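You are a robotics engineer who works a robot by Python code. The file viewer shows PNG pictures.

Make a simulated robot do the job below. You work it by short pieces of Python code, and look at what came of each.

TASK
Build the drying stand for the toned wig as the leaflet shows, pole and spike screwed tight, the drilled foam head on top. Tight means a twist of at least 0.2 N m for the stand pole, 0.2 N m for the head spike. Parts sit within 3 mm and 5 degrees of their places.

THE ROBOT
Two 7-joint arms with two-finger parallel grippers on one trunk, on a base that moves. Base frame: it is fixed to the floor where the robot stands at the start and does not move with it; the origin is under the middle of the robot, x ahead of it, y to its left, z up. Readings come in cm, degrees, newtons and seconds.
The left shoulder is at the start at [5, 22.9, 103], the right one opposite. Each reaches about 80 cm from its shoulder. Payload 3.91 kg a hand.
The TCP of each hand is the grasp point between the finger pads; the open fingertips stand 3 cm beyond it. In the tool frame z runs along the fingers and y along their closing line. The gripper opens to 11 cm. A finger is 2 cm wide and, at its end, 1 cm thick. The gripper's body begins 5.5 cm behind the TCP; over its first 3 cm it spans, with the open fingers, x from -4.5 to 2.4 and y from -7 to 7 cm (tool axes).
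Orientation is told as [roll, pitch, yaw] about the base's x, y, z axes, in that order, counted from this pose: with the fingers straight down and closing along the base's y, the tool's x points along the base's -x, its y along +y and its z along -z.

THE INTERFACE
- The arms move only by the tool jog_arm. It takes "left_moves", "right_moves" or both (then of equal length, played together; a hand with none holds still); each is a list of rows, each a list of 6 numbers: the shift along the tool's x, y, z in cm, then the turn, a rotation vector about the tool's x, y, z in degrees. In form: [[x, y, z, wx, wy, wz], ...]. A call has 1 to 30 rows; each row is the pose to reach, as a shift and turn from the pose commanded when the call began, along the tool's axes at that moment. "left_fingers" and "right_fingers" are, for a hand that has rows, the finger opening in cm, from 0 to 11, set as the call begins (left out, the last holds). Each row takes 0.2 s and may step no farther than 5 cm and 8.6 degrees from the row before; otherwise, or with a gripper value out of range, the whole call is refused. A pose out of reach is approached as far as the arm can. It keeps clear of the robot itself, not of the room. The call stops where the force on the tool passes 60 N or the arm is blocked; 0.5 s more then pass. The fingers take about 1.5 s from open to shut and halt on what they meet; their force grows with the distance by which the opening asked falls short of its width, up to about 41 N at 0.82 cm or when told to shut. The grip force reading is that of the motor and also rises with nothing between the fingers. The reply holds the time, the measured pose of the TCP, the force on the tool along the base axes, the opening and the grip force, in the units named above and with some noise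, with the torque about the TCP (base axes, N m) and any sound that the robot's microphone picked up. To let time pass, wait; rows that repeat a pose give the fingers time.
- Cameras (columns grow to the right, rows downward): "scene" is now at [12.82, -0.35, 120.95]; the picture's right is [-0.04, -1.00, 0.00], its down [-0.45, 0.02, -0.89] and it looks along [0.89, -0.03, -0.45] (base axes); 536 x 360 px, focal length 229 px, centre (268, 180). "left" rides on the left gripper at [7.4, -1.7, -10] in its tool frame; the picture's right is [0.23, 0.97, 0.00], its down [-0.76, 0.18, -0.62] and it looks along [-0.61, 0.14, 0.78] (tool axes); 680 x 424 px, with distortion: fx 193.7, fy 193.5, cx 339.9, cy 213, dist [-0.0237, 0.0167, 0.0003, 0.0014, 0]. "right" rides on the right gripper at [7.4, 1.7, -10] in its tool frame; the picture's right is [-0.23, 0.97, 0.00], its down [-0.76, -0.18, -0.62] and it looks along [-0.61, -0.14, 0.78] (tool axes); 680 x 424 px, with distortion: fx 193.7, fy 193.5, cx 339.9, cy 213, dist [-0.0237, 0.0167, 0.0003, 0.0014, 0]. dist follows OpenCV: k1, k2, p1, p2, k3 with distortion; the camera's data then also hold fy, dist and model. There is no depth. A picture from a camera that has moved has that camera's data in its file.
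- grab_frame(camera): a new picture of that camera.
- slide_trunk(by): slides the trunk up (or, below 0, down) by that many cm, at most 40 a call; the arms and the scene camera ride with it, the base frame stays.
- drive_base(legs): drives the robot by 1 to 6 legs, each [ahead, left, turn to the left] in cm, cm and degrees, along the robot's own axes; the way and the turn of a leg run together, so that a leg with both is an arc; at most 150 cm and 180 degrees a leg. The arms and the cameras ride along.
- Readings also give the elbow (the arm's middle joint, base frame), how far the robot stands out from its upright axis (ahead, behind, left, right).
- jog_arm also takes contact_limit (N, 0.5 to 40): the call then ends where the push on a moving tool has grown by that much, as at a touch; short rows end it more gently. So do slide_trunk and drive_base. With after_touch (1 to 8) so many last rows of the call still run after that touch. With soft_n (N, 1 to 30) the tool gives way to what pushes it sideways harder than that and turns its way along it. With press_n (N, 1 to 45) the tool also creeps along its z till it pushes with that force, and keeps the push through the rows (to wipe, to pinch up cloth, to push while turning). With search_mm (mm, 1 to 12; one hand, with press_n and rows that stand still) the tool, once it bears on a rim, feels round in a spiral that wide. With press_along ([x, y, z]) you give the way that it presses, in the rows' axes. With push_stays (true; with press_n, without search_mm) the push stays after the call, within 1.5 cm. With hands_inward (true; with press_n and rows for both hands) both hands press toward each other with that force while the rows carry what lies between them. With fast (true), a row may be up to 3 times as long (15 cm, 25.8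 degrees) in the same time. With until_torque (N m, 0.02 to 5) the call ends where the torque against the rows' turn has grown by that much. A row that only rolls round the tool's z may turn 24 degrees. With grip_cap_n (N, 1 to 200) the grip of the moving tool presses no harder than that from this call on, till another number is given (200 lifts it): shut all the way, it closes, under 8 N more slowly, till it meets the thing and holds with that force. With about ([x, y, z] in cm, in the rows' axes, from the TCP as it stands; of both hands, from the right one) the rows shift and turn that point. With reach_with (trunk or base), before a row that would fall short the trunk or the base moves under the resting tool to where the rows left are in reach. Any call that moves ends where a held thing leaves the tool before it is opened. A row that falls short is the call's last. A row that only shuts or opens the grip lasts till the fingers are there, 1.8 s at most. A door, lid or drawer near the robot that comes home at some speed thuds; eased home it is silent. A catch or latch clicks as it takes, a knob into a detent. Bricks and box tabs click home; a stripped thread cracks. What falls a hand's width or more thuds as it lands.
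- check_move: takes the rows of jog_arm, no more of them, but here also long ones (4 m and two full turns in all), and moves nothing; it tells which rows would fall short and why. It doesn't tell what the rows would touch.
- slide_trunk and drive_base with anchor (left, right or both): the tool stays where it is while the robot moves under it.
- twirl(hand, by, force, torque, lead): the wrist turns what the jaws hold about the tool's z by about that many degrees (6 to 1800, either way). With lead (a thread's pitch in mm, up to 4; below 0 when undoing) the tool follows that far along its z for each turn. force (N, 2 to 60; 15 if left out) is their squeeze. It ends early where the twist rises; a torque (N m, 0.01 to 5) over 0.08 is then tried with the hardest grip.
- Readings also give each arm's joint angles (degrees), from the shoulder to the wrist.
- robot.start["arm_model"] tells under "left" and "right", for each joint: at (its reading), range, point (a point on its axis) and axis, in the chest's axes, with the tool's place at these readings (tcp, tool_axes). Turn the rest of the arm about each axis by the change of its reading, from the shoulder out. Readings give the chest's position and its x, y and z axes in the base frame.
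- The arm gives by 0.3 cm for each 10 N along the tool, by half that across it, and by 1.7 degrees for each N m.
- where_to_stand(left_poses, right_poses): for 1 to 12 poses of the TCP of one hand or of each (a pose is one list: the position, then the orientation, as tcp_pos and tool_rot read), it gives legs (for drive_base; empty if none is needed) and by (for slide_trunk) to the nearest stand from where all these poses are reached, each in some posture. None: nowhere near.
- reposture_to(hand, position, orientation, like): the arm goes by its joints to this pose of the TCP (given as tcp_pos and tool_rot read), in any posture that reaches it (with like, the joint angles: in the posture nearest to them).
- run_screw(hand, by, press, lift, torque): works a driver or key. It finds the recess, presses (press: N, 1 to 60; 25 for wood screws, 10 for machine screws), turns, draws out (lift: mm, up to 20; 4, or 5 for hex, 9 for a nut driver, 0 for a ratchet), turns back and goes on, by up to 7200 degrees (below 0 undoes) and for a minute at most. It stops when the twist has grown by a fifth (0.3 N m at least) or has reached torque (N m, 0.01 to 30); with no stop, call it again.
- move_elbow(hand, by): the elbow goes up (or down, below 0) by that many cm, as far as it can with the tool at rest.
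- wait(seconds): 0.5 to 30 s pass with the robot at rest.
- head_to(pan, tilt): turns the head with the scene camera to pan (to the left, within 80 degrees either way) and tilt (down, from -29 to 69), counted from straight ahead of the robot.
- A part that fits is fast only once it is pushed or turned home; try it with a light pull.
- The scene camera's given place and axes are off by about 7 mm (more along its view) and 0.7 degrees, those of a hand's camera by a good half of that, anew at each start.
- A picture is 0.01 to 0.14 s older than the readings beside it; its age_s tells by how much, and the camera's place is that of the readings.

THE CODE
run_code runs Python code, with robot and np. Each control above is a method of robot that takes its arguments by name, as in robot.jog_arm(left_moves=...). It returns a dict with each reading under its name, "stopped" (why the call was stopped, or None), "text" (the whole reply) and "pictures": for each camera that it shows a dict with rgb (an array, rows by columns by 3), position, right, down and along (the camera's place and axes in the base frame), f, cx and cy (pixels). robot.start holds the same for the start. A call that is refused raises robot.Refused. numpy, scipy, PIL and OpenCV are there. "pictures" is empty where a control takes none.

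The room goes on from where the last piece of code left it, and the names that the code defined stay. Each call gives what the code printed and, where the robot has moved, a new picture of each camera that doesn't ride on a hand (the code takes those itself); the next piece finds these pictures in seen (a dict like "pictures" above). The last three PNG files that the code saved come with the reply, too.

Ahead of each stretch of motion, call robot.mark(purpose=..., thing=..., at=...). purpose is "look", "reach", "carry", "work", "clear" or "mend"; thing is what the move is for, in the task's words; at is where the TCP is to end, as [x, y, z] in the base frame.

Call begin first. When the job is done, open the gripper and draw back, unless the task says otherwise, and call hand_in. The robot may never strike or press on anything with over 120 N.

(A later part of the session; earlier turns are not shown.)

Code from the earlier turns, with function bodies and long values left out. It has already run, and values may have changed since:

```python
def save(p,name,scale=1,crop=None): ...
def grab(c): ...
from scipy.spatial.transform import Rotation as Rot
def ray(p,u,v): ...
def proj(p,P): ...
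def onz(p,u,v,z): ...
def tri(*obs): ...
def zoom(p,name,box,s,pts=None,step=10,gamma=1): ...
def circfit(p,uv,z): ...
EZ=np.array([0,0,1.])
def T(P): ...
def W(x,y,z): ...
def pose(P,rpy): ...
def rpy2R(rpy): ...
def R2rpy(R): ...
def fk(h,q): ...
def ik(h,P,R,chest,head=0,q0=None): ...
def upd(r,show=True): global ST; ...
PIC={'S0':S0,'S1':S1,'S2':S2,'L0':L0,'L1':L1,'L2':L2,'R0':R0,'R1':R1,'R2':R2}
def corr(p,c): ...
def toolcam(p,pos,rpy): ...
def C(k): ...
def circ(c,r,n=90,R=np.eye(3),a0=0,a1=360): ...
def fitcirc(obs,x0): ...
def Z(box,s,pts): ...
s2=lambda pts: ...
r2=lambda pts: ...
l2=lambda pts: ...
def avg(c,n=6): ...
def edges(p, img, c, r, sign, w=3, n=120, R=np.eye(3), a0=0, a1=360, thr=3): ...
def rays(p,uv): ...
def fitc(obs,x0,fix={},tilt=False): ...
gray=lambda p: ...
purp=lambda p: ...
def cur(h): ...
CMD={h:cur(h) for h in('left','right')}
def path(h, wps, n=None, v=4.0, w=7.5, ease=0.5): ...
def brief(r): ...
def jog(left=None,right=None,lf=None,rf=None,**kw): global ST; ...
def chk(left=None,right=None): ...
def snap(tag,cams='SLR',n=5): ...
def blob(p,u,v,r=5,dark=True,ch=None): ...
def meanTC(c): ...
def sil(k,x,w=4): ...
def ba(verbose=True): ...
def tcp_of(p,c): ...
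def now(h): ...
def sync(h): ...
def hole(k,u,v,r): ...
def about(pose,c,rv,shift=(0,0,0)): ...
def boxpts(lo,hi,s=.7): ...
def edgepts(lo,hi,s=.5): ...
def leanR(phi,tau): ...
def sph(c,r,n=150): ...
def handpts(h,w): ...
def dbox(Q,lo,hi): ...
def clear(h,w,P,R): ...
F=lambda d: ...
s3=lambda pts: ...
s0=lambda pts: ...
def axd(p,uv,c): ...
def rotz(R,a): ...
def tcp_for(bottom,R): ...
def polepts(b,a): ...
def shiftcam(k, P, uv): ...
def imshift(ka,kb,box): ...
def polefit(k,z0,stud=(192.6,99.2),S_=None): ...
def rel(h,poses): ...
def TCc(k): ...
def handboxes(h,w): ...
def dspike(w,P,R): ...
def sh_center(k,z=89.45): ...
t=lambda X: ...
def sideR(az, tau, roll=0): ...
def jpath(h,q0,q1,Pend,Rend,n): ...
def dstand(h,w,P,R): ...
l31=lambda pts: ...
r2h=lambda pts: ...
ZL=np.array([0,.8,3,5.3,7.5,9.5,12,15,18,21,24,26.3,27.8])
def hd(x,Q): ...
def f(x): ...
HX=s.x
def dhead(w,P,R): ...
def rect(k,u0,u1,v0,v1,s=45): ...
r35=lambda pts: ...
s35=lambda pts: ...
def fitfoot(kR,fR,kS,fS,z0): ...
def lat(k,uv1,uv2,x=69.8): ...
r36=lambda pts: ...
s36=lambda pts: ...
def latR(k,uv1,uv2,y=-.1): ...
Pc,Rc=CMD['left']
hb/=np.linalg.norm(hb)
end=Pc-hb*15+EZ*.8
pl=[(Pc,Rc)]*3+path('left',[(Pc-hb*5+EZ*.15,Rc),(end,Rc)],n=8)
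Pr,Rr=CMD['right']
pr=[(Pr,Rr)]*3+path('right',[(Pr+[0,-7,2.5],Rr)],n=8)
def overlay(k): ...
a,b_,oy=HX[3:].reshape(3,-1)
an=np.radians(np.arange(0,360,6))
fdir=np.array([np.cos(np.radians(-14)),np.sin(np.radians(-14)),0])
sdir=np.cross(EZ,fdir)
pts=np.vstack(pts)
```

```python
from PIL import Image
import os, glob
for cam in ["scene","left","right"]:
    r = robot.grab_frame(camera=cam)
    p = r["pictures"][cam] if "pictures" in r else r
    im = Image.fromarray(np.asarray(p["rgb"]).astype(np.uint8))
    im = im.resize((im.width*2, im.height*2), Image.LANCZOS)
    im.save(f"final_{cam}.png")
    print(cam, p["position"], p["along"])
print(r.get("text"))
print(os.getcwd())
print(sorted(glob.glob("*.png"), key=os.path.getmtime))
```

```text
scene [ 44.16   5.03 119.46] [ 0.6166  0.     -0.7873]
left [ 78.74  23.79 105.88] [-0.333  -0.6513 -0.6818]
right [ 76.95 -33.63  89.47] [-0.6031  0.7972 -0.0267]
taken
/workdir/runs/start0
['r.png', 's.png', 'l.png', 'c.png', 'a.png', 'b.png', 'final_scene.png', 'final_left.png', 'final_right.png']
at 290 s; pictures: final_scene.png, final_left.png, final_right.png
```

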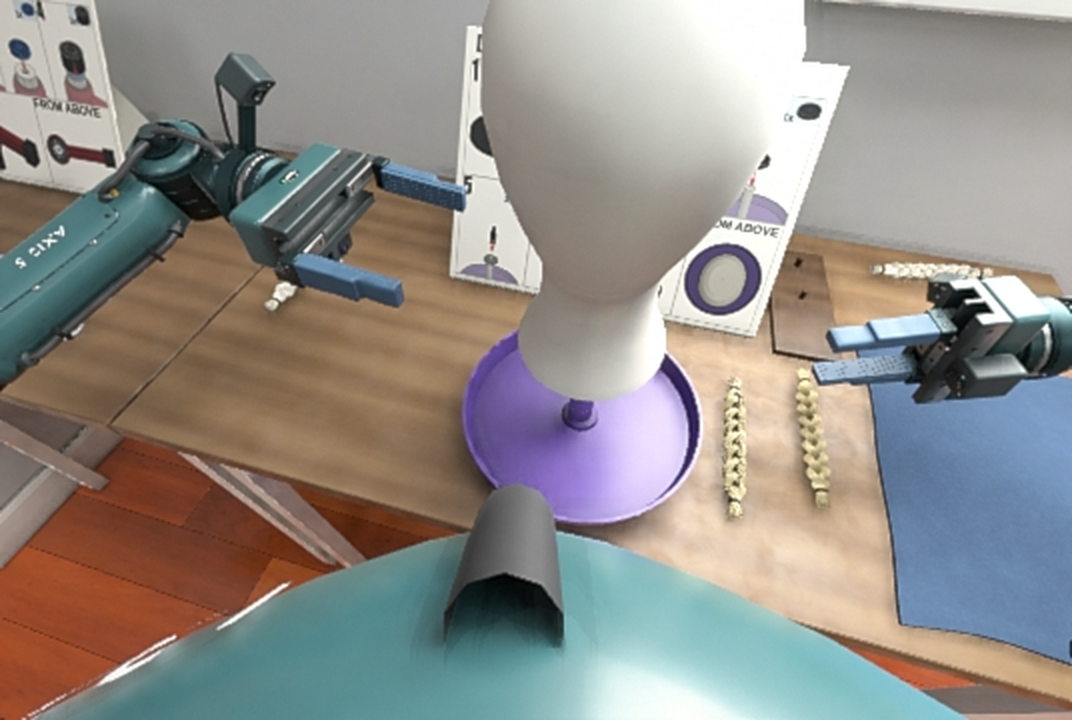

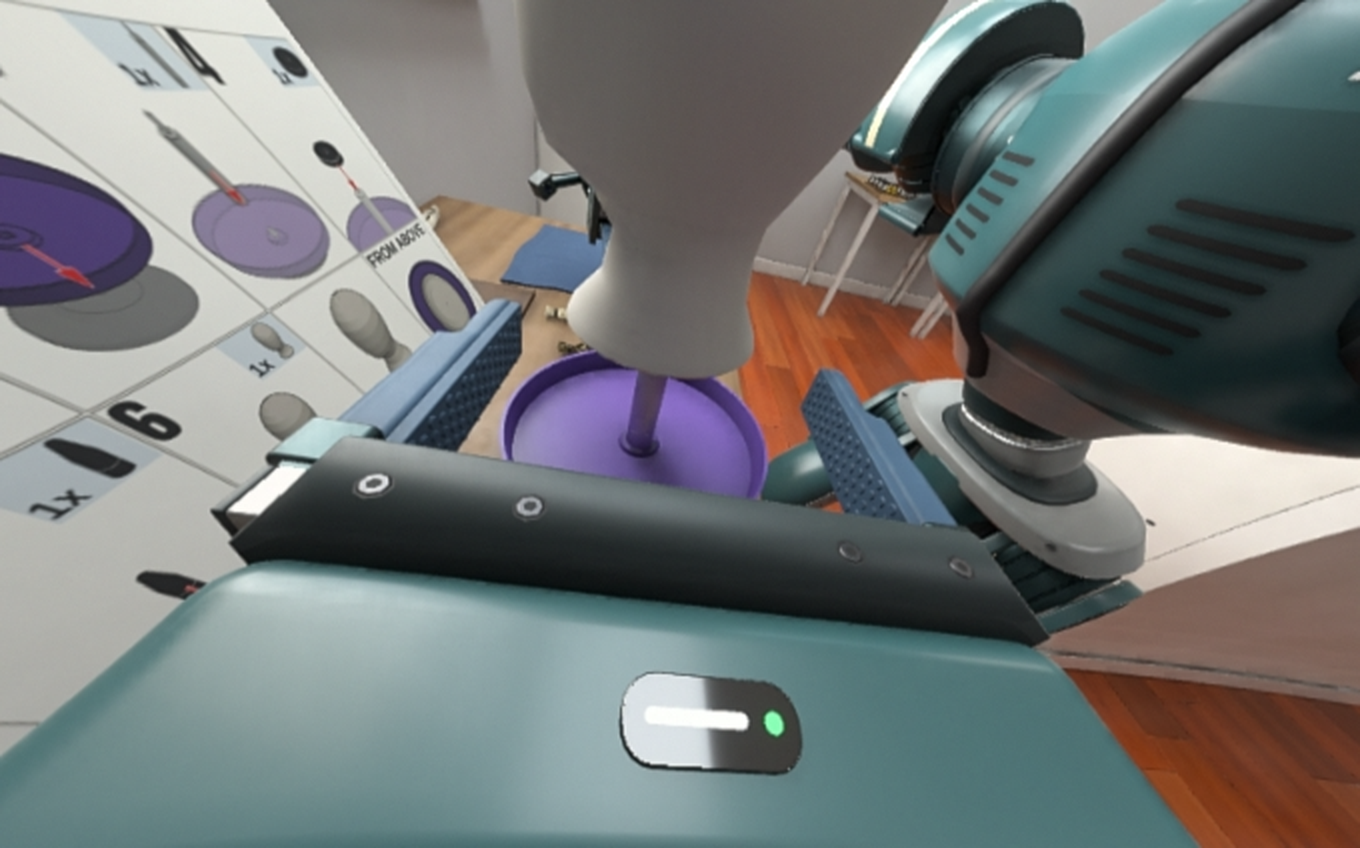

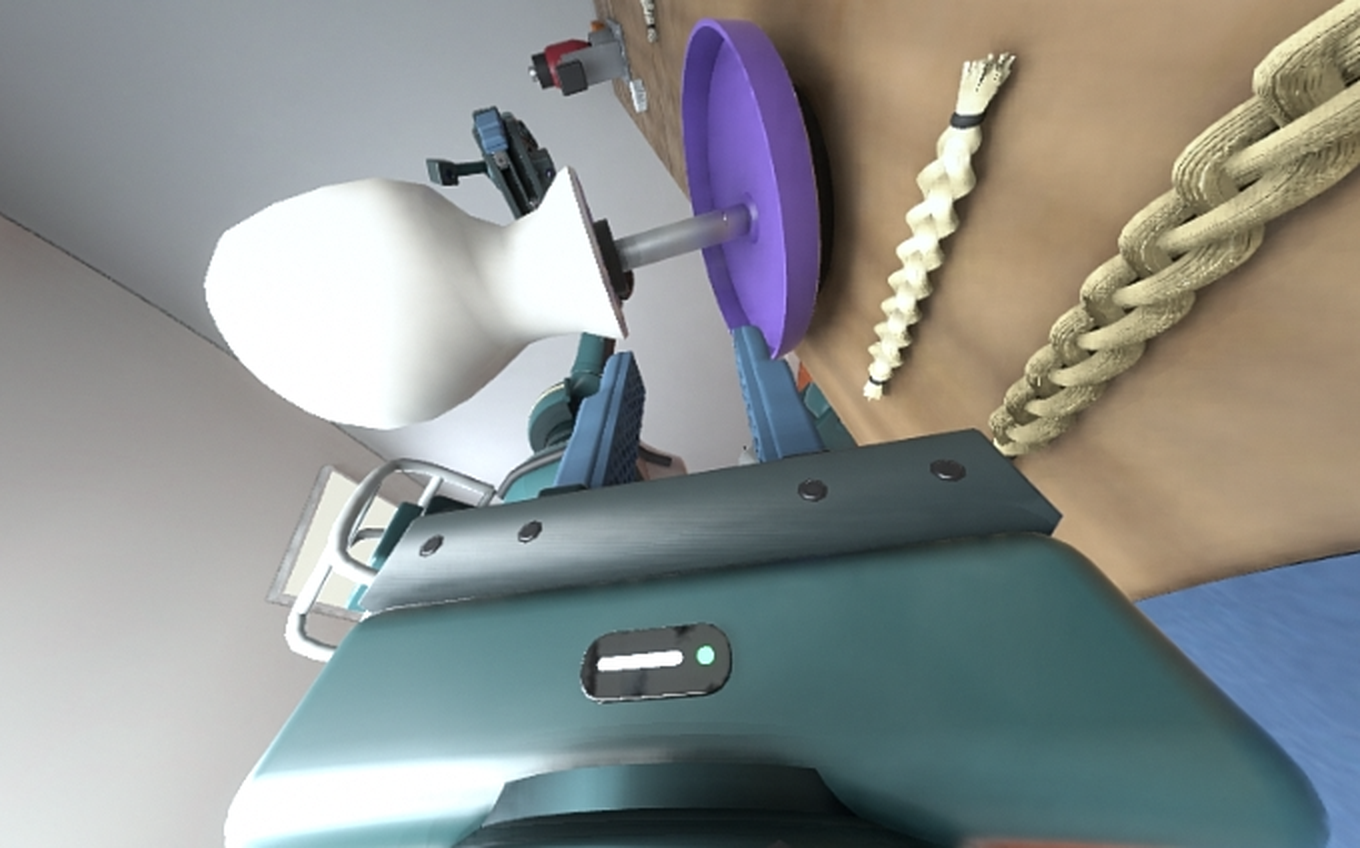

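Request:
hand_in()

```text
Handed in.
```

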